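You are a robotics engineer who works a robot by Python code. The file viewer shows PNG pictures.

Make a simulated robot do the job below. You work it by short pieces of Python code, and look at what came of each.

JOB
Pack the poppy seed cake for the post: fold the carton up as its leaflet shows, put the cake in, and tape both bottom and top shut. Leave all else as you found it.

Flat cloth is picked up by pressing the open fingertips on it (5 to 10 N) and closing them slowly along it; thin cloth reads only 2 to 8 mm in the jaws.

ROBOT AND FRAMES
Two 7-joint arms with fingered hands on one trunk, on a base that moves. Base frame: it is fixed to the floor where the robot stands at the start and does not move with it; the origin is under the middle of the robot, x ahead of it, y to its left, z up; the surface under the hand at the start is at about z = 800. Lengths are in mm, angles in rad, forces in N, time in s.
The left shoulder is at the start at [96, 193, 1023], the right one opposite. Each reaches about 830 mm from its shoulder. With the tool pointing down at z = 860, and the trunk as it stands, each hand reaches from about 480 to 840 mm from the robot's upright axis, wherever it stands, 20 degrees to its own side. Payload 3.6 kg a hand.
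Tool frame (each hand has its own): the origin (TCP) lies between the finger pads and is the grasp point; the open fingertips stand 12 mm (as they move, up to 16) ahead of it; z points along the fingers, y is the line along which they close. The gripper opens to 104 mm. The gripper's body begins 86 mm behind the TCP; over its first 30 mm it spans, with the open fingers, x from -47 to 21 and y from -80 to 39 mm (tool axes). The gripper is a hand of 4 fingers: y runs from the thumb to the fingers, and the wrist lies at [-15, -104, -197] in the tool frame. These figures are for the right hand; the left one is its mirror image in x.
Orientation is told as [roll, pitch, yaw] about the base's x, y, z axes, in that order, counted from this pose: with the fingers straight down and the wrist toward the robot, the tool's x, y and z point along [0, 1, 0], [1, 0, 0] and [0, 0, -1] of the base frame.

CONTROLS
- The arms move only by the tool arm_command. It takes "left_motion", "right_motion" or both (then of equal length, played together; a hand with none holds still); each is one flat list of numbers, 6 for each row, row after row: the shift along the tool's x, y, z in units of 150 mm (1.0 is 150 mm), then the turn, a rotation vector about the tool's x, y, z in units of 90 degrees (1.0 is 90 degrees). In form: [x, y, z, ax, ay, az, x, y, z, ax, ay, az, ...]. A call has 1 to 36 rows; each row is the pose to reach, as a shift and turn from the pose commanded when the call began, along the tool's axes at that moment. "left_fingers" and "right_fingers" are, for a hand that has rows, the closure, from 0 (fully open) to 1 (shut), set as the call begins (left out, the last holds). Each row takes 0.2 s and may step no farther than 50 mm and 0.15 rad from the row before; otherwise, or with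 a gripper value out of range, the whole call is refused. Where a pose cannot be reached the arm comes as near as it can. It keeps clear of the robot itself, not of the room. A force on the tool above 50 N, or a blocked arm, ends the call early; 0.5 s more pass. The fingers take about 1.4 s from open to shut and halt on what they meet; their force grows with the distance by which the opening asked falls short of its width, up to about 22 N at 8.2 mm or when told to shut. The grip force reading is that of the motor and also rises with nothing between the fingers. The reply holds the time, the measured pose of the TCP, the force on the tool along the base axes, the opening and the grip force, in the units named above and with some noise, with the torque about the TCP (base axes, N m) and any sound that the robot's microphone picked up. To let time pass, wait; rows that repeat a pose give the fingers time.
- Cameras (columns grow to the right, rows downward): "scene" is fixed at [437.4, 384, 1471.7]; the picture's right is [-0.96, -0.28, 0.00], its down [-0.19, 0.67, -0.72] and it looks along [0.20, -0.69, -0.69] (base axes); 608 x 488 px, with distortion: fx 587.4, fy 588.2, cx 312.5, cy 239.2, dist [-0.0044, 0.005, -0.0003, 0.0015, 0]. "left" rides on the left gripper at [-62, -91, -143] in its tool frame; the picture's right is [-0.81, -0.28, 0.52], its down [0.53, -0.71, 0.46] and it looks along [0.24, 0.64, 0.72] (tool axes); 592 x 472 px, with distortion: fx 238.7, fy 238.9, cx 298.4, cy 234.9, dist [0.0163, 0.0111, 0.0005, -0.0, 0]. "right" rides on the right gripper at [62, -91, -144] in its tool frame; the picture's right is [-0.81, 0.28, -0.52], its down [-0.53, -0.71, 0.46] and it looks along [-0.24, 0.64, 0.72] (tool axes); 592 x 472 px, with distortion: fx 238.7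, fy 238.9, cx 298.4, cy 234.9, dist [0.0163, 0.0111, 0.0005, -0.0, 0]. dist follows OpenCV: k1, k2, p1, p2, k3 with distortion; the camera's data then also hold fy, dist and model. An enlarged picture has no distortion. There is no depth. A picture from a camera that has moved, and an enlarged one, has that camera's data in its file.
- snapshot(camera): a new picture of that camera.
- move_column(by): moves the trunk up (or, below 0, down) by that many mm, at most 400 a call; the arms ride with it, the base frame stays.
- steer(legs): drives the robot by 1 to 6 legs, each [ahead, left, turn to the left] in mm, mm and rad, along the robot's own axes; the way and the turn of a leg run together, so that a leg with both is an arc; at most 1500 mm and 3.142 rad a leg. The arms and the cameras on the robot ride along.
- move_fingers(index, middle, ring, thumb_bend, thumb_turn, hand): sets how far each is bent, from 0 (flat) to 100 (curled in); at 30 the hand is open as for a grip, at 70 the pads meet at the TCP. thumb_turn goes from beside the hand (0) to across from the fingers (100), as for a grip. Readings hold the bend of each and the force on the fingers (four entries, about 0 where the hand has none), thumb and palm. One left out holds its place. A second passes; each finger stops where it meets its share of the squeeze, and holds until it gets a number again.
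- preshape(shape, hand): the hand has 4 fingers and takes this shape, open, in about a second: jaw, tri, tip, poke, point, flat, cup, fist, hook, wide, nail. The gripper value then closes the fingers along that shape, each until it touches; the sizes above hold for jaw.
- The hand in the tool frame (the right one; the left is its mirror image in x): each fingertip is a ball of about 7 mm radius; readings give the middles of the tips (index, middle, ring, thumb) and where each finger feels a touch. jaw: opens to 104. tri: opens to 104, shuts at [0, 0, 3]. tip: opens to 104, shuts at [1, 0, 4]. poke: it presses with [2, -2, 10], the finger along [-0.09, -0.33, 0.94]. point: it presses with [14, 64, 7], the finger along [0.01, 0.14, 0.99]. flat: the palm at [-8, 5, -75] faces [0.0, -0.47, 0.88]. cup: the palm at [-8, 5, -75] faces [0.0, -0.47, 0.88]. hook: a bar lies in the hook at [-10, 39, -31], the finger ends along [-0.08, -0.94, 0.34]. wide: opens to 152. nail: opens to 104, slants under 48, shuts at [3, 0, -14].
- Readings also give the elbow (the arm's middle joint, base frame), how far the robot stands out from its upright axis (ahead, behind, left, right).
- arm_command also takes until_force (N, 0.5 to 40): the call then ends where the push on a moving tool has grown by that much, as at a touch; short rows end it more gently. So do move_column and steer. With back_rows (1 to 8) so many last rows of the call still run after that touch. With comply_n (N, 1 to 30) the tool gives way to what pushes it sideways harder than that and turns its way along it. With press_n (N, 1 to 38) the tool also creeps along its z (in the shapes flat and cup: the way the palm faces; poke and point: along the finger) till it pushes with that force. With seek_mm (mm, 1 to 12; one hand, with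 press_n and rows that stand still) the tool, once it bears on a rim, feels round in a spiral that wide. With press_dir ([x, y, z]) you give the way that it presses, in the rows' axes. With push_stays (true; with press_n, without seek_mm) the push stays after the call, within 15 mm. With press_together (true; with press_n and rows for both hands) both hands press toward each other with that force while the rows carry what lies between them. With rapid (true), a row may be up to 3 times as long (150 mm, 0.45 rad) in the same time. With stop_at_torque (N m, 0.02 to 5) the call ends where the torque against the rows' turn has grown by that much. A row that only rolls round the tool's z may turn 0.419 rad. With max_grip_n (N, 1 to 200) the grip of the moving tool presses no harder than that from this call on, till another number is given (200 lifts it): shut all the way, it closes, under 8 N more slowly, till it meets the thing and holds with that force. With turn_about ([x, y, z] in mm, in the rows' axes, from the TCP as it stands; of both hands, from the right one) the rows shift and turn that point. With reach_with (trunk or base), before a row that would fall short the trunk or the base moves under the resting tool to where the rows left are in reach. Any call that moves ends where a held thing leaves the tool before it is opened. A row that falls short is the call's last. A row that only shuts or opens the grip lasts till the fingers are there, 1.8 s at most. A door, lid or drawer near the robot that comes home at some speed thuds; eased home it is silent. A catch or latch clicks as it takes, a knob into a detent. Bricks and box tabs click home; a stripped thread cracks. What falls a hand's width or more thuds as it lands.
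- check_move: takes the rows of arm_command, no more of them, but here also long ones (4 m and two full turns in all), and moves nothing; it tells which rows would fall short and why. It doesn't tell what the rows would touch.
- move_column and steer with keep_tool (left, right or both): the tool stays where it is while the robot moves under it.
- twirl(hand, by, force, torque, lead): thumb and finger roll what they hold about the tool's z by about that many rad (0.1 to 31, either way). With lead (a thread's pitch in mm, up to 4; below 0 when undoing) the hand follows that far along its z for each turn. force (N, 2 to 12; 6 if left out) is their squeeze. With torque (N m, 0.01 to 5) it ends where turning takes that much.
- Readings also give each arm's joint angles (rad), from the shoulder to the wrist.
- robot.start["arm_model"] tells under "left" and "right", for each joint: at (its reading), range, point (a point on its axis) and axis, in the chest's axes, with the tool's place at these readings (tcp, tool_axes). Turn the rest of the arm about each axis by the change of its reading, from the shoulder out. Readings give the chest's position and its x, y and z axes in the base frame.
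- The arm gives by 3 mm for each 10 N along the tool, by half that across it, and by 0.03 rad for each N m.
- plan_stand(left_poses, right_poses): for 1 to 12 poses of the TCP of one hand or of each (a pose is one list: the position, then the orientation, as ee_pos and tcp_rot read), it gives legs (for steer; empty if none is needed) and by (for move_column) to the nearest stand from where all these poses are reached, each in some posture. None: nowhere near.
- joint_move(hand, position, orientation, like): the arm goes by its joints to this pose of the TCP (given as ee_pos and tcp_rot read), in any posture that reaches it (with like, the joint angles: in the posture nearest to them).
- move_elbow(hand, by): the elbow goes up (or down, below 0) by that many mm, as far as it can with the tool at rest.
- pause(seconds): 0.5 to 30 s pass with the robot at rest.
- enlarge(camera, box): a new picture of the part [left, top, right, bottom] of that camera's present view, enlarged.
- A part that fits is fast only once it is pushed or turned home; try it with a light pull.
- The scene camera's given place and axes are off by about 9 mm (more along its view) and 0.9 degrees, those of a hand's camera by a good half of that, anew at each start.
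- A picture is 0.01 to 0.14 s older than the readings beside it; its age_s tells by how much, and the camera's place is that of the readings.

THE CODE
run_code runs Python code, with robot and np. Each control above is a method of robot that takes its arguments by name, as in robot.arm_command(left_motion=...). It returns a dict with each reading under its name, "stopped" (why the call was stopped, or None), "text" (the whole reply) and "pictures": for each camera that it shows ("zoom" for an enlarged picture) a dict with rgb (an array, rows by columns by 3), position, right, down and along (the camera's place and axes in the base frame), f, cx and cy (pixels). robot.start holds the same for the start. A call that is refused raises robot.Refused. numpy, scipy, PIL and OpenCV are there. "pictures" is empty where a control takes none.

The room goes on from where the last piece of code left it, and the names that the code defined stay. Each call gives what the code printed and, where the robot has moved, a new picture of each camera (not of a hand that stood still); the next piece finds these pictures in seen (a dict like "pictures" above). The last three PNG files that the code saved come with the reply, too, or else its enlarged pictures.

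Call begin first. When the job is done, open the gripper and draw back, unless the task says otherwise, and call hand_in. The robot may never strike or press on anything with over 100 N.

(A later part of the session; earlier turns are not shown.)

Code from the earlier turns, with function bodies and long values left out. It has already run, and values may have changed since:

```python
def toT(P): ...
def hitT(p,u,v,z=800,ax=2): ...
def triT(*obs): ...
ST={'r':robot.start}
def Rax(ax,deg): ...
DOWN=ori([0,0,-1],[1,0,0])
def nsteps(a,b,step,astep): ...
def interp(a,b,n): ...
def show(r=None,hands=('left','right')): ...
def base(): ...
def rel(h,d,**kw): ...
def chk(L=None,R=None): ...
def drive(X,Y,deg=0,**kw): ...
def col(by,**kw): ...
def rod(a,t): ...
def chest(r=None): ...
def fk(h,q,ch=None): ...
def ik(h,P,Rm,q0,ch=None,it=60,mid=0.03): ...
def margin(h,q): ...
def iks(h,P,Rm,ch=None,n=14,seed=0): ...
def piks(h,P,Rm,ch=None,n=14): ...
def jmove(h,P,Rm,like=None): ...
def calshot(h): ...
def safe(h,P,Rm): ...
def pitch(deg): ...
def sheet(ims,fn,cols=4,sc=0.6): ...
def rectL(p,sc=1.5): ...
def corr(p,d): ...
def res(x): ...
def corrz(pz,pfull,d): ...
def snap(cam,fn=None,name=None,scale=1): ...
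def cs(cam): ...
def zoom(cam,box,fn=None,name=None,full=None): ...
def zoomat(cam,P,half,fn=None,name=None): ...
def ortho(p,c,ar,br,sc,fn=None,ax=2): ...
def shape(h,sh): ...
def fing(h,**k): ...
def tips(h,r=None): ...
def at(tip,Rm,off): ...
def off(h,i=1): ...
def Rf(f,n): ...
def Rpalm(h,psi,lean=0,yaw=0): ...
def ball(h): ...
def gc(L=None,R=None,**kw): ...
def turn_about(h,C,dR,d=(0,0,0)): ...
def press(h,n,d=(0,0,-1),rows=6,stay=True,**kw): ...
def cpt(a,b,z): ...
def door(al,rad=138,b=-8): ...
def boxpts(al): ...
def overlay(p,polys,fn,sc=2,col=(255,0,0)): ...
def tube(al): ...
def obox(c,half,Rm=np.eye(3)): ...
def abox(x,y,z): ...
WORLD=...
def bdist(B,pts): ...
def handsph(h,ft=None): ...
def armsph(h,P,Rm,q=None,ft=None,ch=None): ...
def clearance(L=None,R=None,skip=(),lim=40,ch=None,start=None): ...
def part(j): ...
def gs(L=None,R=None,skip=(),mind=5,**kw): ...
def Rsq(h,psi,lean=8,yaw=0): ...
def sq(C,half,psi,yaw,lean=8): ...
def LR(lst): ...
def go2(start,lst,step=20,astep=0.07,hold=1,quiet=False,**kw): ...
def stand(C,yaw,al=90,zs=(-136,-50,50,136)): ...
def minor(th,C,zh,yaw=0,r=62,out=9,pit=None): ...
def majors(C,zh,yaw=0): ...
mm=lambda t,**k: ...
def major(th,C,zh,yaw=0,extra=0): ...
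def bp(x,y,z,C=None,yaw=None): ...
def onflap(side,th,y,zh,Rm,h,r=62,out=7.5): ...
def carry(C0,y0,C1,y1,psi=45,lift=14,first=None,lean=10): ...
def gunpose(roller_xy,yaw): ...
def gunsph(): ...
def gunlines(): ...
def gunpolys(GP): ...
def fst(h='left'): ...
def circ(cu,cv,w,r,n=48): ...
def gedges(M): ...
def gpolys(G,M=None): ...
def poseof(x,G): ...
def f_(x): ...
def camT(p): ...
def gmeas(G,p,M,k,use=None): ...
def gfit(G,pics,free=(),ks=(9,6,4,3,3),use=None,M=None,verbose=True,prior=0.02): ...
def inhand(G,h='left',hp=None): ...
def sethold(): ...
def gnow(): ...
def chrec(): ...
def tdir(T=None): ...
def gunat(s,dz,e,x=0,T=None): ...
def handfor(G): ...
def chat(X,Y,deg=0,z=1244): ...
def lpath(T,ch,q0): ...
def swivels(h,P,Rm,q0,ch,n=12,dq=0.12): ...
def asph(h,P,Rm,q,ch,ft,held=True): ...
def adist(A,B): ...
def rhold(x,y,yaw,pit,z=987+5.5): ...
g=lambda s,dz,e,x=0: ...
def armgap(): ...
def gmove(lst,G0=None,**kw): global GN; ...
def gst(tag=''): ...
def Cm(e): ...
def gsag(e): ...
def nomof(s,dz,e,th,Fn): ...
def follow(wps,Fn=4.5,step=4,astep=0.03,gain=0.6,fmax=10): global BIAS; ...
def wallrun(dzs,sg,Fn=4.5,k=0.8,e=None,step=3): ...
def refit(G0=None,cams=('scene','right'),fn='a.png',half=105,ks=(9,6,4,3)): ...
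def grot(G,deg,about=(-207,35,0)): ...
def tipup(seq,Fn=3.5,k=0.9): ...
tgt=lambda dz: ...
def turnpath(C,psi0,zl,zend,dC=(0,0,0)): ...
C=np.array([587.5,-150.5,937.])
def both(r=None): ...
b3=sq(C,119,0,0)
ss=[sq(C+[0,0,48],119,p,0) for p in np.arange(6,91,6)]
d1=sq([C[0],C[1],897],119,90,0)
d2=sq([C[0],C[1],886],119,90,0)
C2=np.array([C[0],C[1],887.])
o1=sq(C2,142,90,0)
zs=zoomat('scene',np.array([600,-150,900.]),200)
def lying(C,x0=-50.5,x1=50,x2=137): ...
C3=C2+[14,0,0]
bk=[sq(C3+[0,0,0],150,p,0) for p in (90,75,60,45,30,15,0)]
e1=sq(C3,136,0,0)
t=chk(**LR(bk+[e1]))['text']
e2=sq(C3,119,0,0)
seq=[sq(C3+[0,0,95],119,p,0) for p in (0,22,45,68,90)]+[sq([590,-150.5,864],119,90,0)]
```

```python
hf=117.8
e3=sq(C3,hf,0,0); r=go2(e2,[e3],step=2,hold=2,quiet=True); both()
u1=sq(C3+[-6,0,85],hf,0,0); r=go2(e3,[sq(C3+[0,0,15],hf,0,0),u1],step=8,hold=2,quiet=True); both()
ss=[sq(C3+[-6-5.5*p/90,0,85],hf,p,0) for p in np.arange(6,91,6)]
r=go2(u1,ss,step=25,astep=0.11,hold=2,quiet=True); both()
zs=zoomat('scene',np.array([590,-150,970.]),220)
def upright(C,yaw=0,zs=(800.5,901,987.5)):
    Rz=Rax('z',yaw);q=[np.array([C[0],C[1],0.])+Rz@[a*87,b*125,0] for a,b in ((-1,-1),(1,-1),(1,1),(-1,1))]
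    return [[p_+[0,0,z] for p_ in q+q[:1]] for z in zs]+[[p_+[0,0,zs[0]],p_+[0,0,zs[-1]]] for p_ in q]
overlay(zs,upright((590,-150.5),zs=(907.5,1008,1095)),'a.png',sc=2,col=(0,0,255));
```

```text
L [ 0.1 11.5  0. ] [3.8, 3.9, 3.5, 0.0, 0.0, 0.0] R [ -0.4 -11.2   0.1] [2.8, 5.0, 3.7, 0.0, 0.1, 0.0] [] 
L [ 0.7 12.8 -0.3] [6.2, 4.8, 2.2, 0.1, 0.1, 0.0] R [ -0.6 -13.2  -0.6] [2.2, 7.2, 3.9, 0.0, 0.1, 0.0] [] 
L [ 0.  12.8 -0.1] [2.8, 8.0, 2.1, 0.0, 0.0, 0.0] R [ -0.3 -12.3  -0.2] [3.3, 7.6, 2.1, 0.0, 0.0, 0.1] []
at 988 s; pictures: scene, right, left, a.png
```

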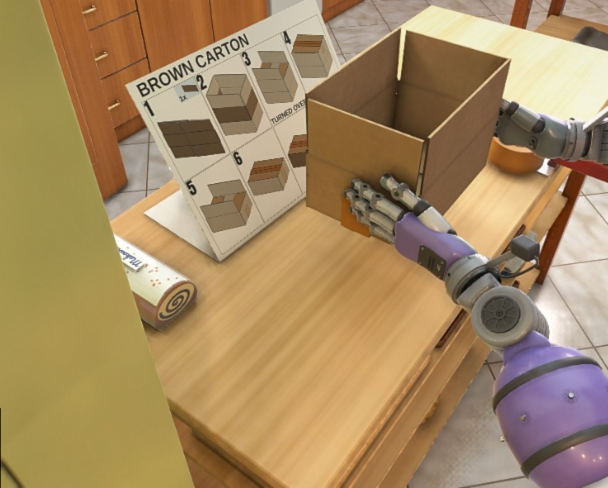

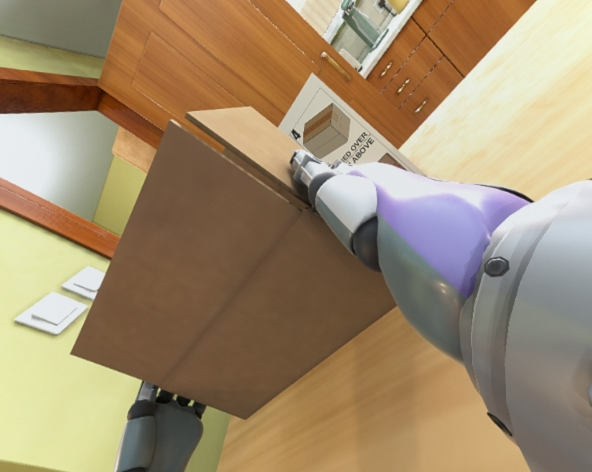

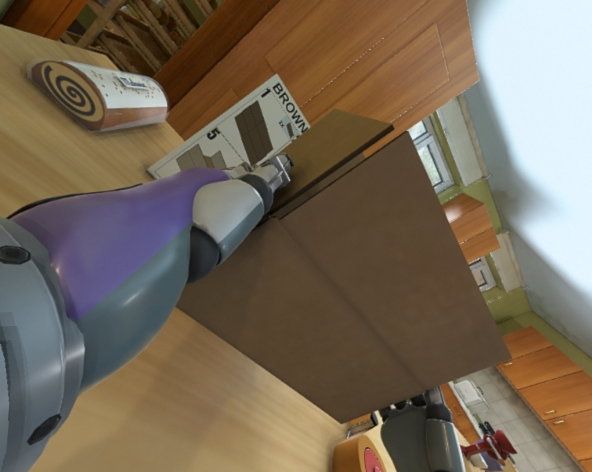

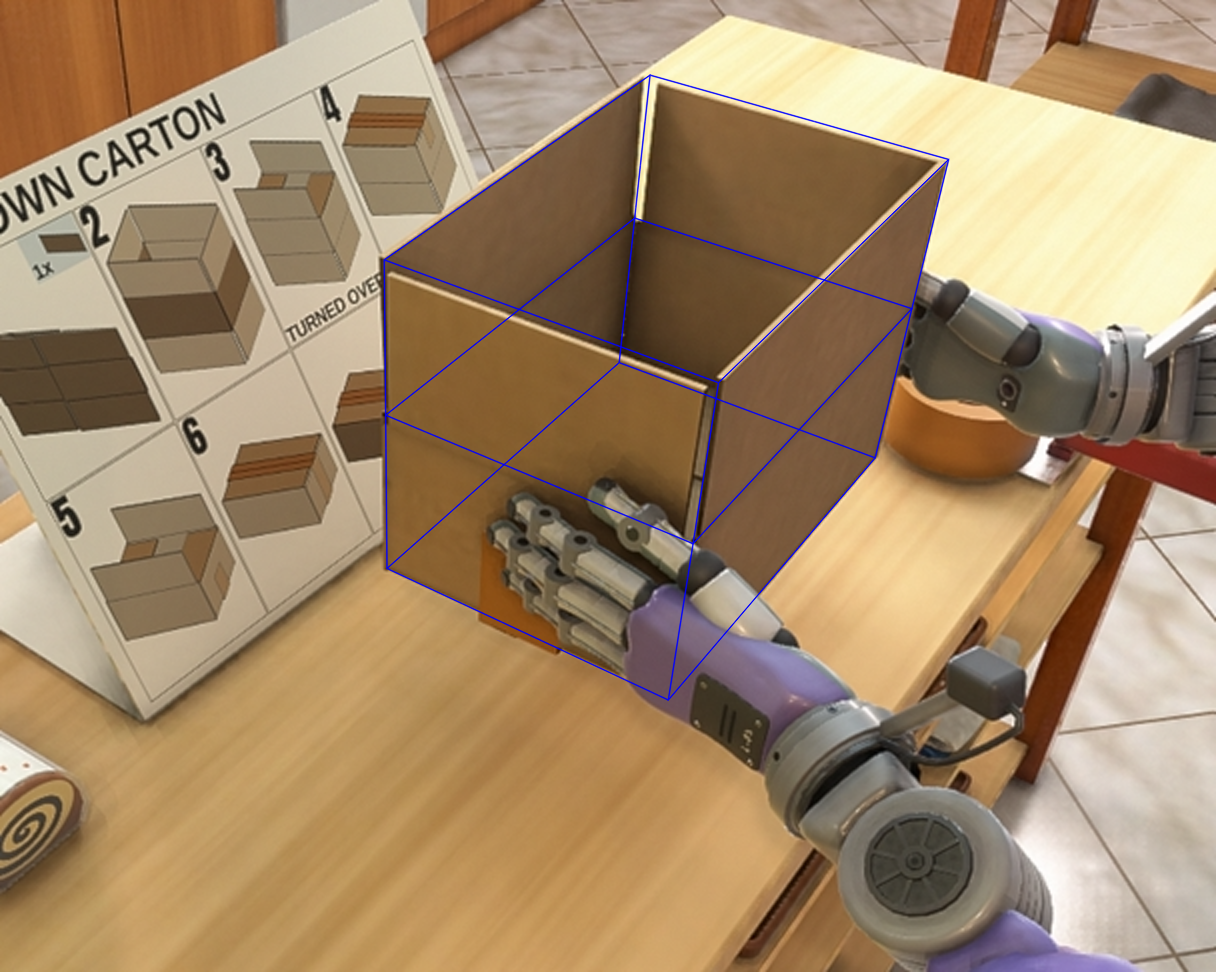

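```python
C4=np.array([590,-150.5,864.5])
d1=sq(C4+[0,0,11],hf,90,0); d2=sq(C4+[0,0,0.5],hf,90,0)
r=go2(ss[-1],[d1],step=12,hold=1,quiet=True); both()
r=go2(d1,[d2],step=2,hold=3,quiet=True); both()
Fz=toT(r['left_mean force'])[2]+toT(r['right_mean force'])[2]
if Fz<0:
    d3=sq(C4+[0,0,-1.5],hf,90,0); r=go2(d2,[d3],step=1,hold=3,quiet=True); both(); d2=d3
o1=sq(C4,142,90,0); r=go2(d2,[o1],step=3,hold=1,quiet=True); both()
WORLD['carton']=obox(np.array([590,-150.5,894.]),np.array([87.5,125.5,94.]))
aw=[sq(C4+[0,0,50],150,70,0),sq(C4+[0,0,120],160,45,0),sq(C4+[-10,0,200],170,25,0)]
r=gs(**LR(aw),step=20,astep=0.1)
zs=zoomat('scene',np.array([590,-150,900.]),200)
sheet([overlay(p,upright(C4),None,sc=1,col=(0,0,255)) for p in (snap('left'),snap('right'),zs)],'a.png',cols=2,sc=1.5)
```

```text
L [ 0.7 14.2 -0.2] [3.7, 8.5, 1.7, 0.0, 0.0, 0.1] R [ -0.7 -13.7  -0.3] [6.9, 5.5, 1.3, 0.1, 0.0, 0.0] [] 
L [-0.3 12.6  1.8] [3.4, 8.5, 0.4, 0.1, 0.1, 0.1] R [  0.6 -12.9   0.7] [2.7, 7.9, 2.6, 0.0, 0.0, 0.1] [] 
L [-0.7 -0.8 -0.1] [0.0, 0.0, 0.0, 0.1, 0.0, 0.1] R [-0.1 -0.   1. ] [0.0, 0.0, 0.0, 0.0, 0.0, 0.1] [] 
clear: {('left', 'carton'): (11, 1, 'finger'), ('right', 'carton'): (13, 1, 'finger'), ('right', 'gunroll'): (36, 1, 'wrist'), ('right', 'gunhandle'): (34, 1, 'forearm')}
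L P [ 555.1  -31.4 1146. ] z [ 15. -94. -31.] y [ 40.  34. -85.] F [-0.2 -0.2 -0.5] gap 96.0 g 0.0 ff [0.0, 0.0, 0.1, 0.0, 0.1, 0.0] elb [ 255.  284. 1191.]
R P [ 553.2 -270.  1145.8] z [ 14.  94. -31.] y [ 39. -34. -85.] F [-0.2 -0.4  0.6] gap 0.0 g 0.1 ff [0.1, 0.0, 0.1, 0.0, 0.0, 0.0] elb [ 247. -574. 1194.]
at 999 s; pictures: scene, right, left, a.png
```

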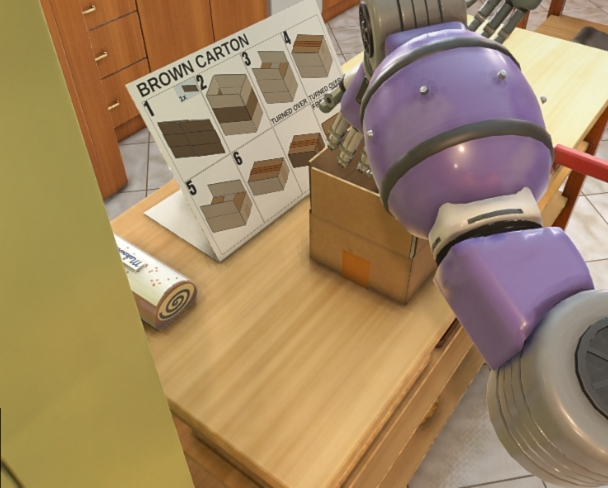

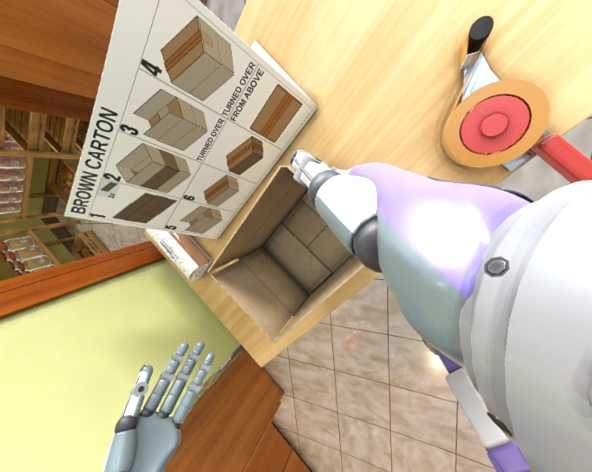

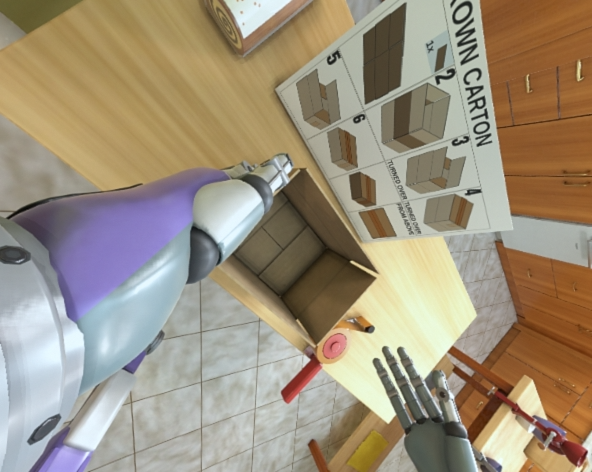

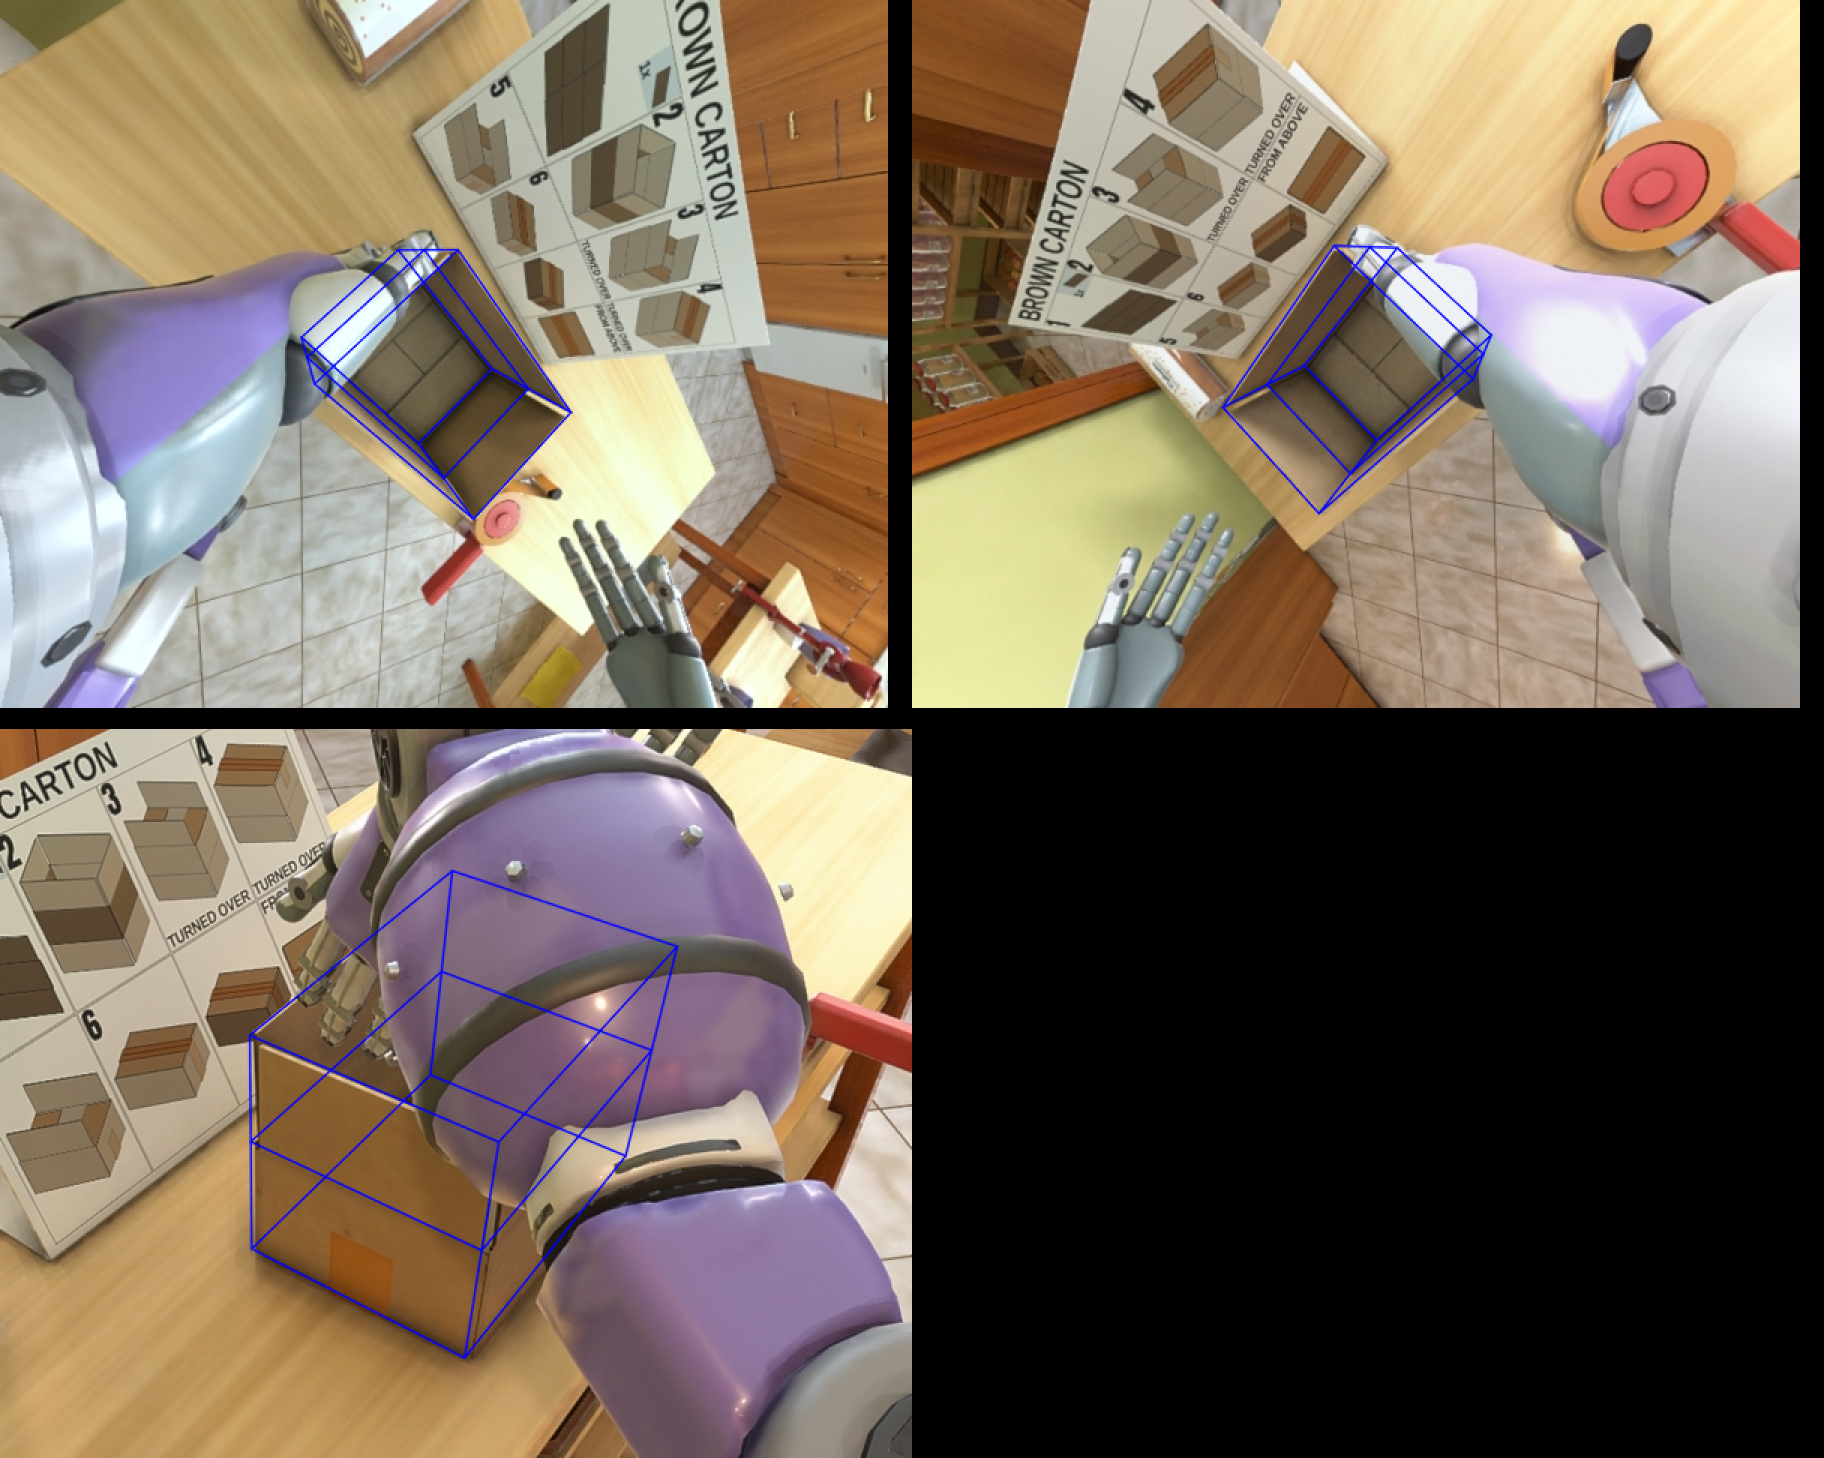

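```python
shape('left','jaw'); shape('right','jaw')
RV=Rax('z',-5)@pitch(5)
r=gs(L=[(np.array([560,60,1120.]),Rax('z',-40)@DOWN),(np.array([640,170,1010.]),RV)],step=25,astep=0.1,hold=2)
pa=snap('left'); za=zoomat('left',np.array([845,186,830.]),120,'a.png'); zsc=zoomat('scene',np.array([800,186,830.]),90,'b.png'); print(np.round(pitch(5),2).tolist())
```

```text
clear: all > 40
L P [ 639.3  169.6 1010.9] z [   8.   -1. -100.] y [99. -9.  8.] F [-0.4 -0.1  0.6] gap 103.7 g 0.1 ff [0.0, 0.0, 0.0, 0.0, 0.0, 0.0] elb [ 253.  290. 1165.]
[[0.0, 1.0, 0.09], [1.0, 0.0, 0.0], [0.0, 0.09, -1.0]]
at 1007 s; pictures: scene, right, left, a.png, b.png
```

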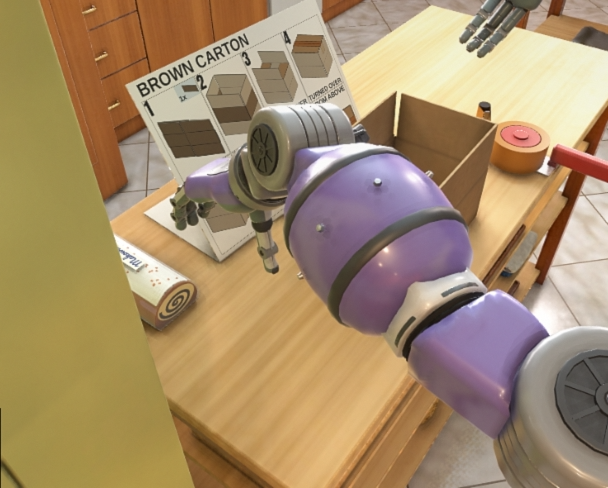

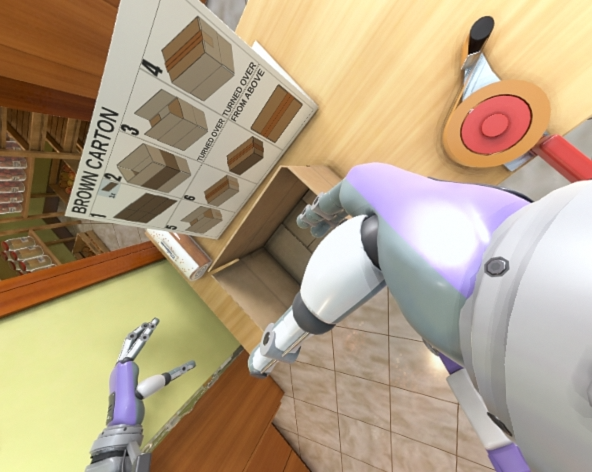

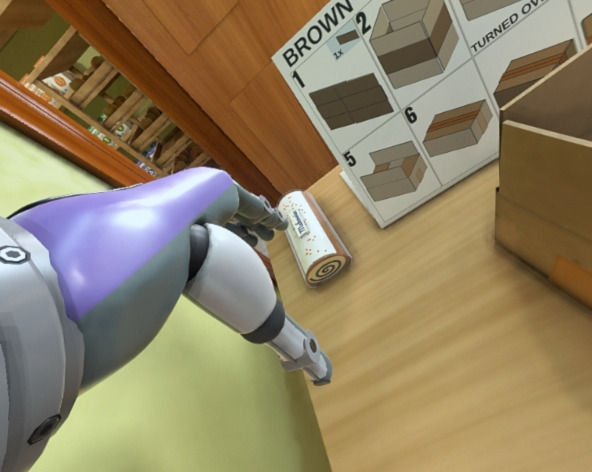

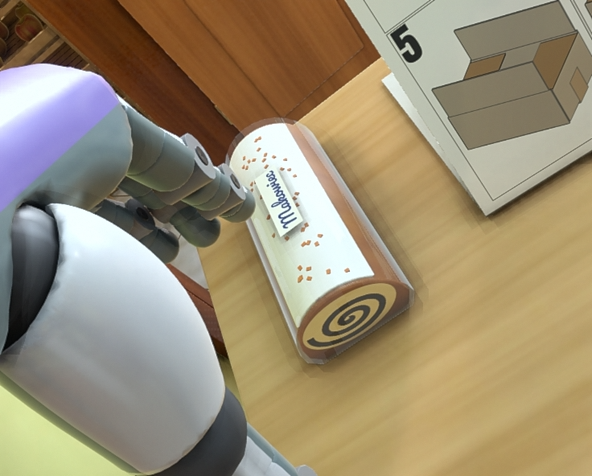

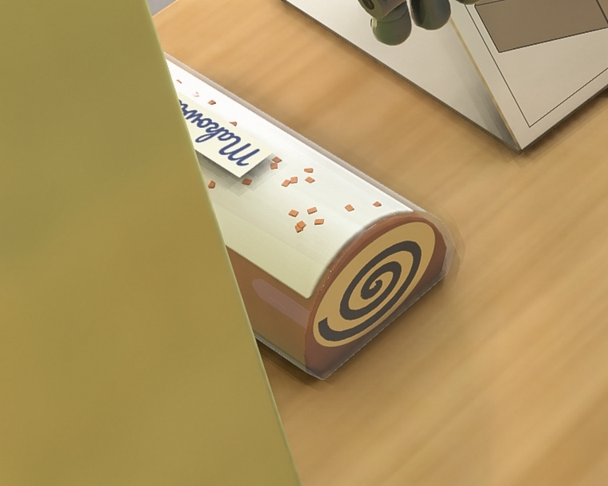

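```python
print('spiral',triT((za,349,319),(zsc,375,283)),'label',triT((za,281,235),(zsc,238,177)),triT((za,303,220),(zsc,270,154)),'corner',triT((za,308,362),(zsc,322,378)))
print(hitT(za,308,362,800),hitT(za,414,292,800))
r=gs(L=(np.array([690,60,1010.]),Rax('z',35)@DOWN),step=25,astep=0.1,hold=2)
zb=zoomat('left',np.array([845,186,830.]),120,'a.png')
```

```text
spiral (array([762.8, 180.8, 824.8]), [0.4, 0.4]) label (array([831.7, 188.9, 857.1]), [0.5, 0.5]) (array([832.6, 170.1, 855.1]), [0.5, 0.5]) corner (array([758.6, 223.1, 810.2]), [3.5, 3.5])
[769.9 227.3 800. ] [768.  136.9 800. ]
clear: all > 40
L P [ 690.    60.1 1007.6] z [   0.   -0. -100.] y [82. 57.  0.] F [-0.6  0.4 -0.8] gap 103.7 g 0.0 ff [0.0, 0.0, 0.0, 0.0, 0.0, 0.0] elb [ 341.  146. 1174.]
at 1010 s; pictures: scene, left, a.png
```

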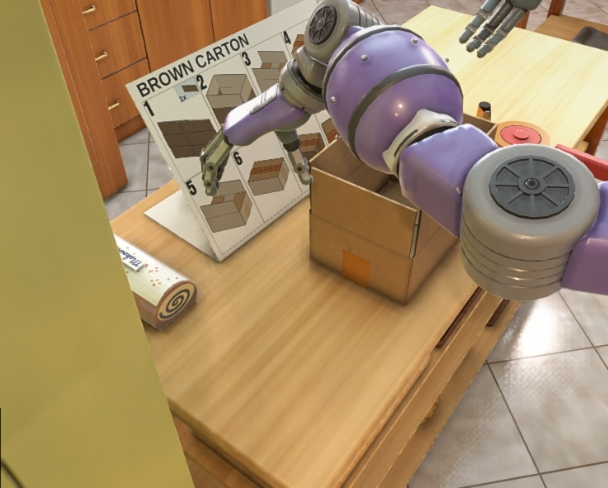

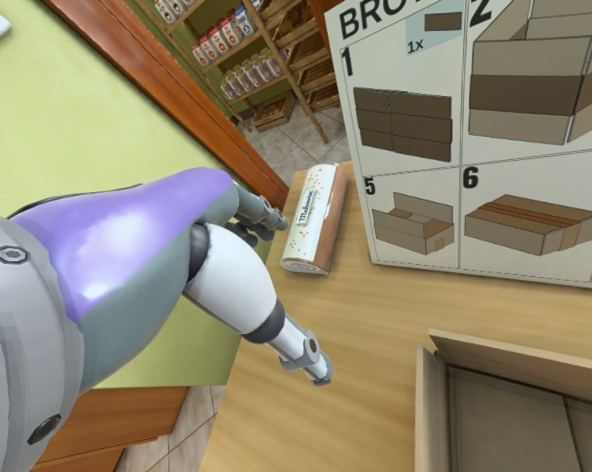

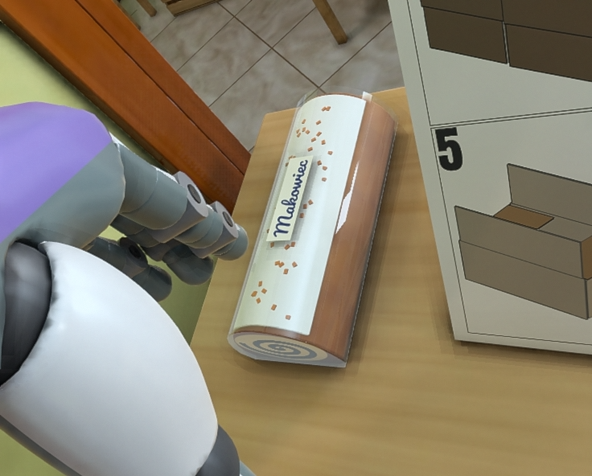

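```python
for nm,a,b in (('icing near',(373,276),(310,334)),('icing far',(287,125),(362,99)),('lab nl',(281,235),(267,239)),('lab nr',(303,220),(291,240)),('lab fl',(255,178),(290,157)),('lab fr',(272,169),(313,156)),('corner nr',(414,292),(345,365)),('spiral',(349,319),(284,349))):
    print(nm,triT((za,*a),(zb,*b)))
def cakepoly(C,yaw,L=190,W=78,H=56,z0=800):
    Rz=Rax('z',yaw); t=np.linspace(0,np.pi,13)
    prof=[(W/2,0)]+[(W/2*np.cos(a),H*0.35+H*0.65*np.sin(a)) for a in t]+[(-W/2,0),(W/2,0)]
    E=[[np.r_[C[:2],z0]+Rz@[x,y,z] for y,z in prof] for x in (-L/2,L/2)]
    return E+[[E[0][i],E[1][i]] for i in (0,1,7,13,14)]
CK=np.array([858,178.]); 
sheet([overlay(p,cakepoly(CK,-1),None,sc=1,col=(0,0,255)) for p in (za,zb,zsc)],'a.png',cols=2,sc=1.5)
```

```text
icing near (array([766.9, 149.9, 841.6]), [0.2, 0.2])
icing far (array([950.1, 145.8, 848.1]), [2.7, 2.7])
lab nl (array([826.3, 187.5, 863.1]), [0.2, 0.2])
lab nr (array([825.4, 168.4, 862.3]), [0.3, 0.3])
lab fl (array([893.4, 185.9, 865.1]), [0.3, 0.3])
lab fr (array([897.9, 171.8, 857.8]), [0.2, 0.2])
corner nr (array([756.9, 135.5, 815. ]), [0.7, 0.7])
spiral (array([762.8, 180.5, 822.7]), [1.1, 1.1])
at 1010 s; pictures: a.png
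```

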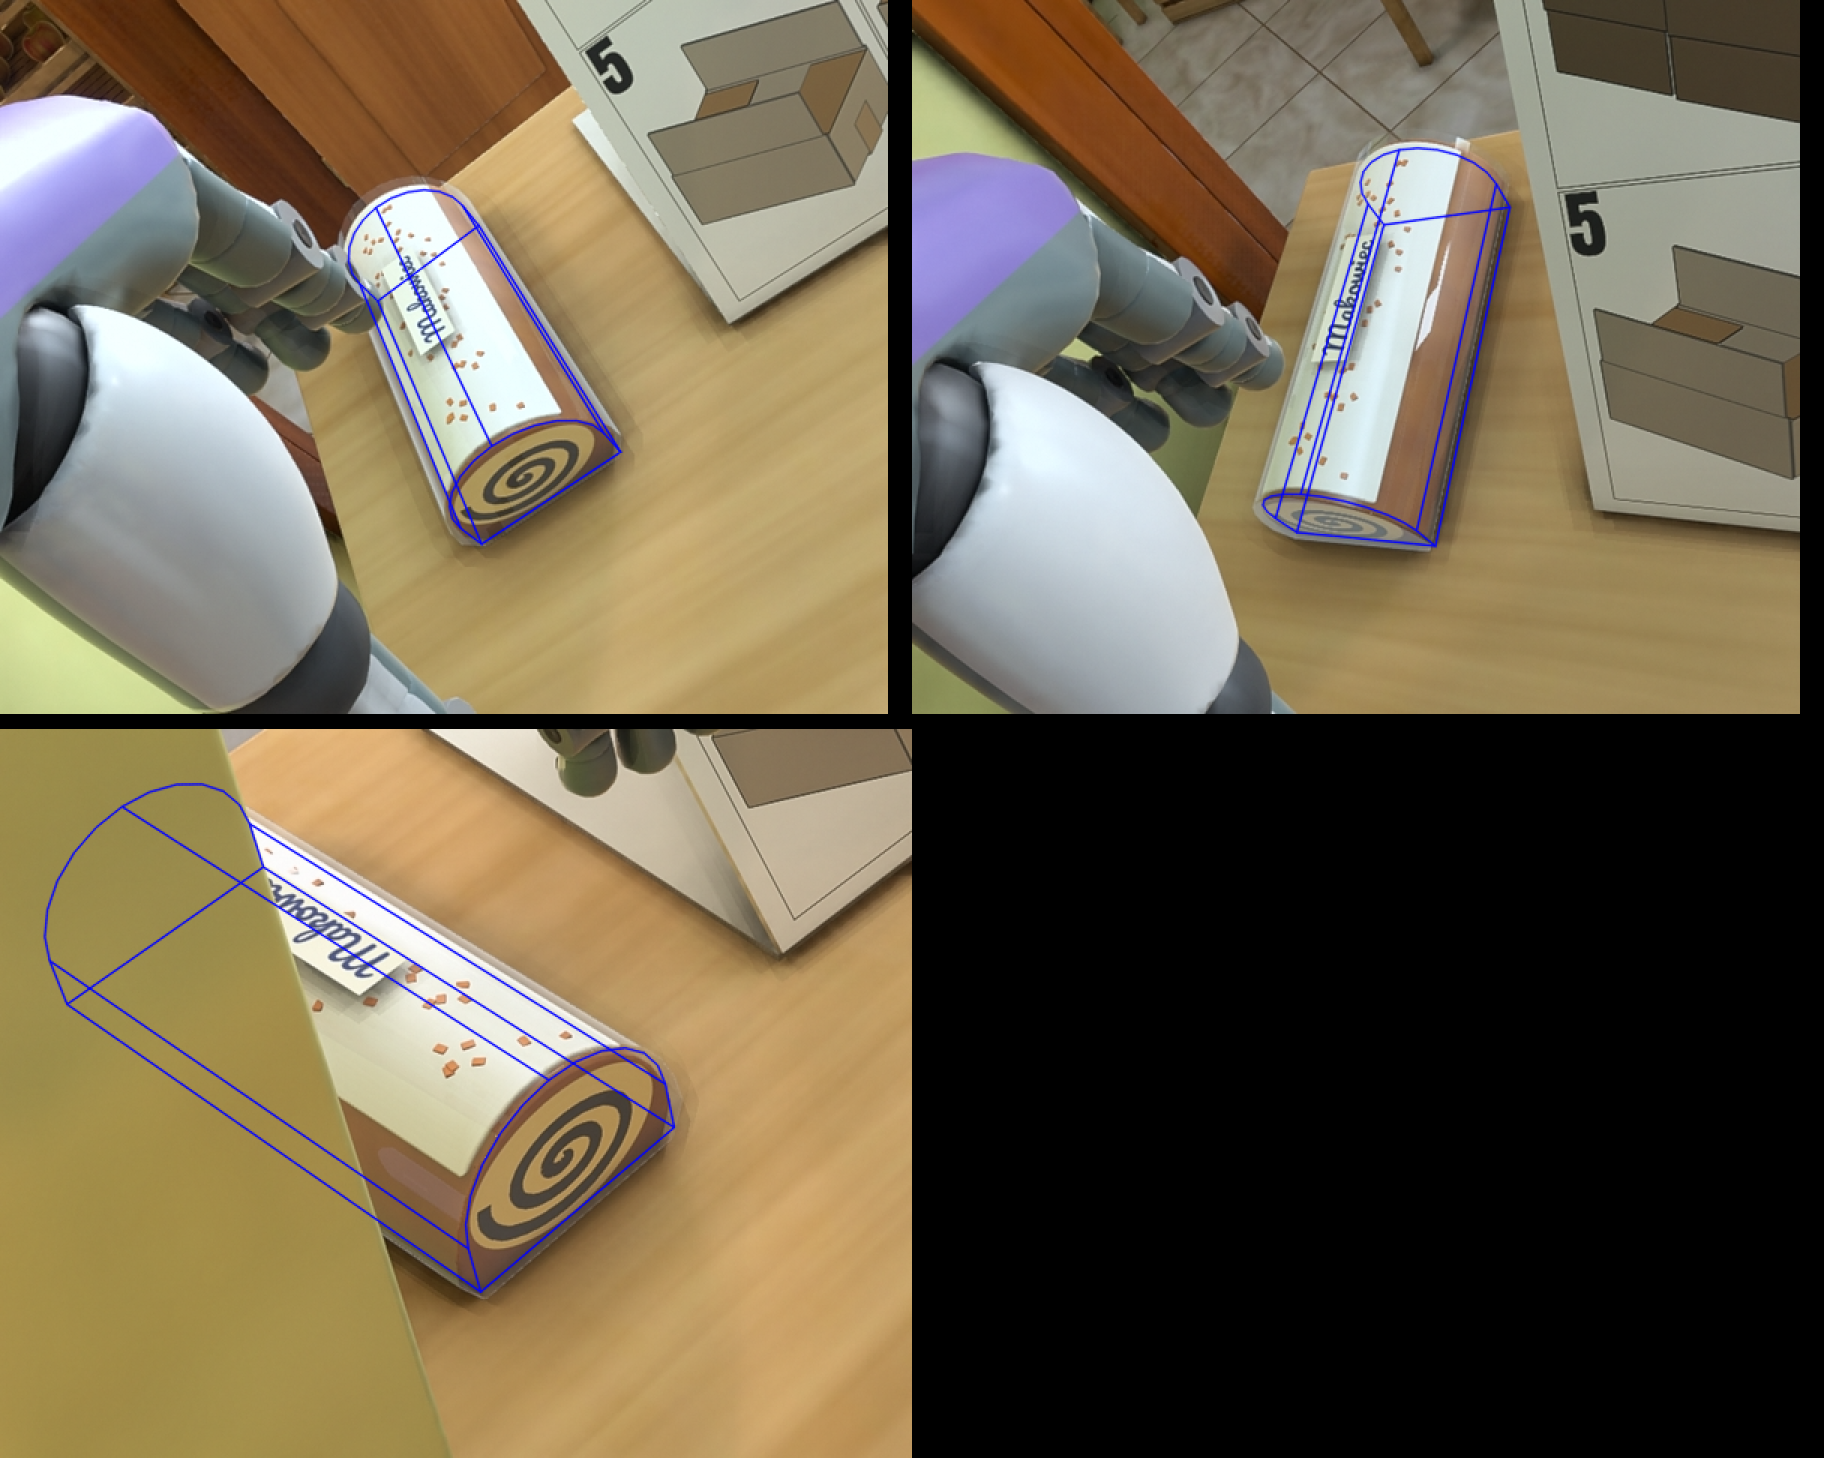

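```python
CK=np.array([861,179.]); WORLD['cake']=obox(np.array([861,179,830.]),np.array([101,43,31.]))
def Rpick(yaw,p,tilt): return Rax('y',-tilt)@Rax('z',yaw)@pitch(-p)
print(np.round(Rpick(90,10,25),2))
def plc(Rm,dp=3,dx=8,h='left'):
    Rq=Rax('y',dp)@Rax('z',-90)@Rm; return (np.array([590+dx,-150.5,828.]),Rq)
qs={'left':np.array(ST['r']['left_joint angles']),'right':np.array(ST['r']['right_joint angles'])}
for h,bys in (('left',(-120,-50,30)),('right',(100,200,280))):
  for z in (1113,1212):
    for by in bys:
      row=[]
      for tilt in (10,20,30):
        ch=chat(120,by,0,z); Rm=Rpick(90,10,tilt); P=np.array([861,179,822.]); q=qs[h]; w=(0,9)
        pl_=plc(Rm); path=[(P+[-100,0,200],Rax('z',-45)@Rm),(P+[0,0,80],Rm),(P,Rm),(P+[-30,0,60],Rm),(P+[-150,-40,230],Rax('z',-30)@Rm),(pl_[0]+[0,0,220],pl_[1]),pl_]
        for i,pp in enumerate(path):
            q,e,pts=ik(h,*pp,q,ch,it=50); w=(max(w[0],e),min(w[1],margin(h,q)))
            if i==2: el=pts[3]; q4=q[3]
        row.append('%4.0f/%.2f j4 %.2f elb %s'%(*w,q4,np.round(el).astype(int)))
      print(h,z,by,row)
```

```text
[[-0.9  0.1  0.4]
 [ 0.   1.  -0.2]
 [-0.4 -0.2 -0.9]]
left 1113 -120 ['  20/0.22 j4 0.46 elb [ 504  131 1054]', '   0/0.29 j4 0.73 elb [ 490  166 1029]', '   0/0.35 j4 1.02 elb [464 192 983]']
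left 1113 -50 ['  19/0.22 j4 0.44 elb [ 509  162 1055]', '   0/0.27 j4 0.73 elb [ 500  201 1030]', '   0/0.28 j4 1.02 elb [476 224 978]']
left 1113 30 [' 244/0.00 j4 0.09 elb [ 503  152 1067]', '   0/0.26 j4 0.59 elb [ 507  219 1037]', '   0/0.22 j4 0.93 elb [488 250 982]']
left 1212 -120 [' 225/0.00 j4 0.05 elb [ 484   69 1118]', '  28/0.24 j4 0.38 elb [ 475  118 1098]', '   0/0.40 j4 0.48 elb [ 462  125 1070]']
left 1212 -50 [' 209/0.00 j4 0.05 elb [ 482  106 1118]', '  27/0.26 j4 0.38 elb [ 478  153 1098]', '   0/0.28 j4 0.49 elb [ 465  158 1068]']
left 1212 30 [' 227/0.00 j4 0.03 elb [ 475  147 1119]', '  39/0.32 j4 0.44 elb [ 476  203 1096]', '   4/0.18 j4 0.26 elb [ 471  173 1091]']
right 1113 100 ['  85/0.23 j4 0.47 elb [ 501  -33 1043]', ' 288/0.00 j4 0.14 elb [ 490   17 1059]', ' 323/0.00 j4 0.05 elb [ 485   31 1064]']
right 1113 200 [' 260/0.00 j4 0.15 elb [ 505   65 1065]', '  22/0.17 j4 0.47 elb [ 507   25 1043]', '   0/0.11 j4 0.69 elb [ 502   -5 1023]']
right 1113 280 [' 219/0.00 j4 0.38 elb [ 509   75 1053]', ' 241/0.00 j4 0.09 elb [ 510  113 1072]', '   0/0.17 j4 0.80 elb [ 493   20 1015]']
right 1212 100 [' 145/0.25 j4 0.38 elb [ 467  -22 1095]', ' 267/0.00 j4 0.03 elb [ 454   29 1109]', '  95/0.16 j4 0.38 elb [ 461  -17 1084]']
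right 1212 200 [' 238/0.00 j4 0.07 elb [ 475   77 1117]', ' 252/0.00 j4 0.43 elb [ 474   28 1092]', ' 264/0.00 j4 0.03 elb [ 471   84 1110]']
right 1212 280 [' 199/0.00 j4 0.18 elb [ 482  104 1116]', '  54/0.12 j4 0.15 elb [ 480  109 1111]', '  29/0.38 j4 0.47 elb [ 471   64 1086]']
at 1010 s; pictures: none, as the robot has not moved
```

```python
r=gs(L=[(np.array([640,80,1120.]),Rax('z',35)@DOWN),(np.array([530,120,1190.]),Rax('z',35)@pitch(10))],R=[(np.array([520,-400,1180.]),Rax('z',60)@pitch(15)),(np.array([470,-520,1200.]),Rax('z',60)@pitch(10))],step=30,astep=0.1)
r=col(-150); show(r); chrec()
```

```text
clear: all > 40
L P [ 531.2  118.3 1194.7] z [ 14.  10. -98.] y [81. 56. 17.] F [-0.2 -0.6  0.7] gap 103.6 g 0.1 ff [0.1, 0.0, 0.0, 0.0, 0.1, 0.1] elb [ 260.  272. 1265.]
R P [ 471.4 -518.8 1199.7] z [  9.  15. -98.] y [49. 86. 17.] F [0.6 0.1 0.8] gap 103.8 g 0.0 ff [0.1, 0.1, 0.1, 0.0, 0.1, 0.0] elb [ 176. -621. 1214.]
  off target left 5.1 mm 0.3 deg
base T [ -15.5 -144.2] heading rel 0.1 chest [  55.6 -143.3 1071. ] trunk [-288.0, 248.0] out [609.0, 286.0, 495.0, 582.0]
L P [ 530.6  119.  1043.2] z [ 14.  10. -98.] y [81. 56. 17.] F [ 0.3 -1.  -0.8] gap 103.6 g 0.1 ff [0.1, 0.0, 0.0, 0.0, 0.0, 0.0] elb [ 283.  278. 1089.]
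R P [ 472.1 -519.4 1050.6] z [  9.  15. -99.] y [49. 85. 17.] F [-0.4  0.1  0.6] gap 103.8 g 0.1 ff [0.0, 0.0, 0.1, 0.0, 0.0, 0.1] elb [ 216. -610. 1022.]
[  71.1    0.8 1071. ] 34.813009362638226
at 1018 s; pictures: scene, right, left
```

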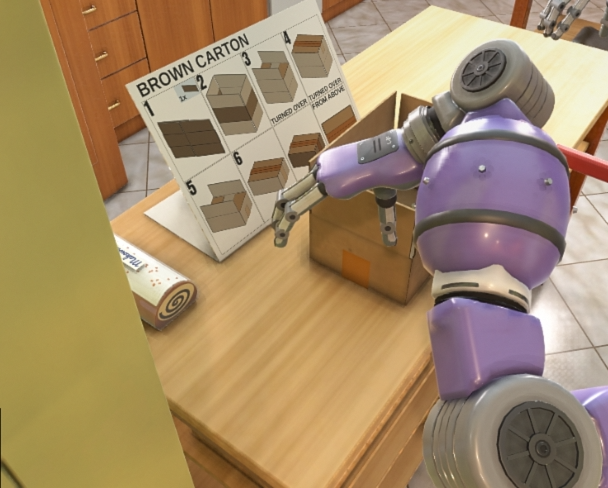

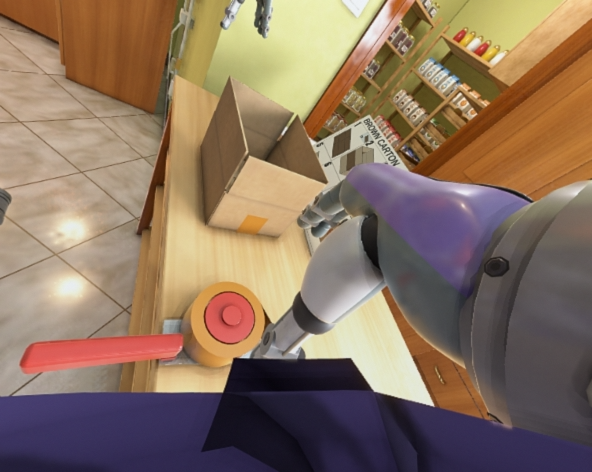

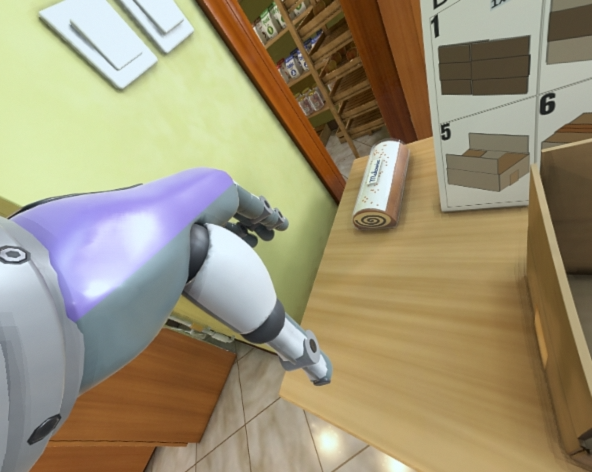

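```python
r=gs(R=(np.array([490,-520,1050.]),Rax('z',45)@pitch(30)),step=20,astep=0.08); print(r['right_joint angles'])
r=drive(122,-125,0); show(r)
Rm=Rpick(89.5,10,15); PK=np.array([858,179,823.])
path=[(PK+[-120,-10,190],Rax('z',-30)@Rm),(PK+[-20,0,85],Rm),(PK,Rm)]
clearance(L=path,skip=(),lim=60); chk(L=path);
q=np.array(r['left_joint angles'])
for pp in path: q,e,pts=ik('left',*pp,q); print(np.round(q,2).tolist(),round(e,1),np.round(pts[3]))
ft=np.array(r['left_fingertips']); print(PK+ft@Rm.T)
```

```text
clear: all > 40
R P [ 489.2 -519.8 1050.8] z [ 36.  35. -87.] y [61. 62. 50.] F [0.7 0.5 0.3] gap 103.8 g 0.0 ff [0.1, 0.1, 0.0, 0.0, 0.1, 0.0] elb [ 150. -626.  978.]
[1.105, 1.178, 0.258, 1.637, 1.925, -1.395, -0.579]
base T [ 124.4 -122.7] heading rel -0.1 chest [ 193.5 -124.5 1075.1] trunk [-292.0, 244.0] out [610.0, 285.0, 496.0, 603.0]
L P [ 668.2  136.6 1042. ] z [ 14.  10. -98.] y [81. 56. 18.] F [-0.7  0.8 -0.4] gap 103.6 g 0.0 ff [0.0, 0.1, 0.0, 0.0, 0.0, 0.1] elb [ 418.  296. 1091.]
R P [ 625.6 -502.9 1050.8] z [ 35.  36. -86.] y [61. 61. 50.] F [ 0.7  0.5 -0.2] gap 103.8 g 0.0 ff [0.1, 0.0, 0.1, 0.0, 0.0, 0.0] elb [ 287. -607.  978.]
clear: {('left', 'table'): (-2, 3, 'finger'), ('left', 'leaflet'): (37, 3, 'camera'), ('left', 'cake'): (-7, 3, 'thumb')}
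every row is in reach
left fingertips at the last pose, as now bent (base frame): [[896.0, -77.0, 812.0], [881.0, -72.0, 807.0], [865.0, -64.0, 806.0], [844.0, -182.0, 831.0]]
[2.38, 0.91, -1.38, 1.58, 1.19, -1.72, 1.67] 0.0 [ 419.  297. 1113.]
[2.2, 0.53, -1.44, 0.94, 0.97, -1.65, 1.98] 0.0 [ 495.  199. 1075.]
[2.02, 0.42, -1.32, 0.74, 0.81, -1.5, 1.94] 0.0 [ 504.  169. 1025.]
[[867.9 237.1 812. ]
 [851.2 236.2 807.2]
 [833.8 238.2 805.7]
 [855.1 120.  830.5]]
at 1022 s; pictures: scene, right, left
```

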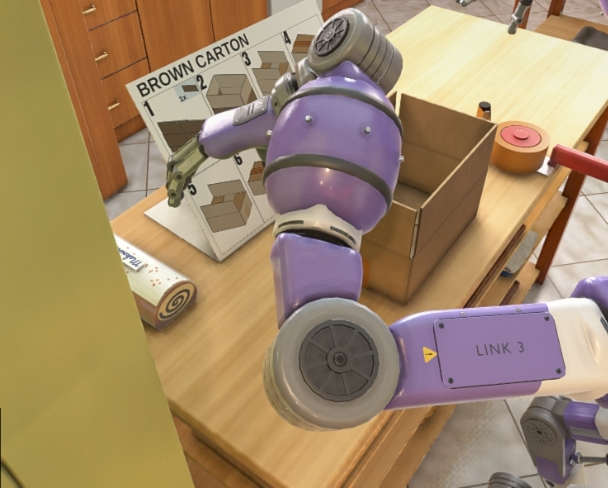

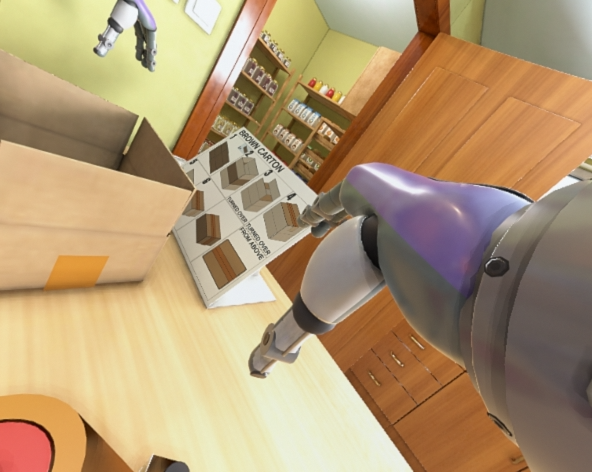

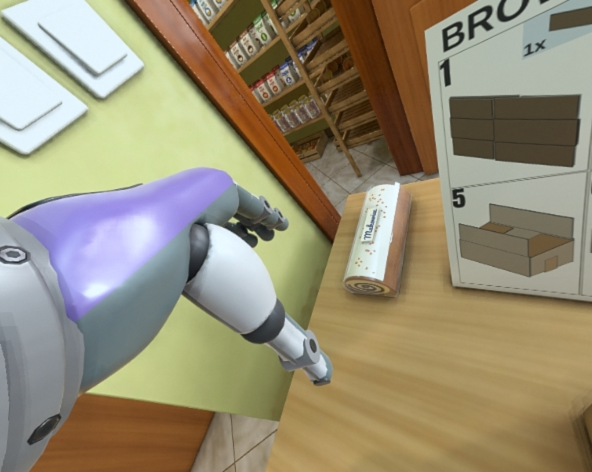

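```python
RK=Rpick(89.5,7,15); PK=np.array([866,179,825.])
print(PK+ft@RK.T)
path=[(PK+[-125,-20,190],Rax('z',-30)@RK),(PK-RK[:,2]*90,RK)]
r=gs(L=path,step=20,astep=0.08,hold=2); print(r['left_joint angles'])
pl=snap('left'); zs=zoomat('scene',np.array([830,179,860.]),130)
sheet([overlay(p,cakepoly(CK,-0.5,L=198,W=82,H=59),None,sc=1,col=(0,0,255)) for p in (pl,zs)],'a.png',cols=2,sc=1.6)
```

```text
[[875.1 237.7 816.9]
 [858.4 236.8 812.1]
 [841.  238.7 810.7]
 [863.9 119.7 829.5]]
clear: {('left', 'cake'): (38, 2, 'finger')}
L P [843.4 189.1 912.4] z [ 26. -12. -96.] y [  4.  99. -12.] F [ 0.5  0.2 -1.3] gap 103.6 g 0.1 ff [0.0, 0.0, 0.1, 0.0, 0.1, 0.0] elb [ 497.  189. 1070.]
[2.162, 0.489, -1.358, 0.88, 0.848, -1.672, 1.936]
at 1025 s; pictures: scene, left, a.png
```

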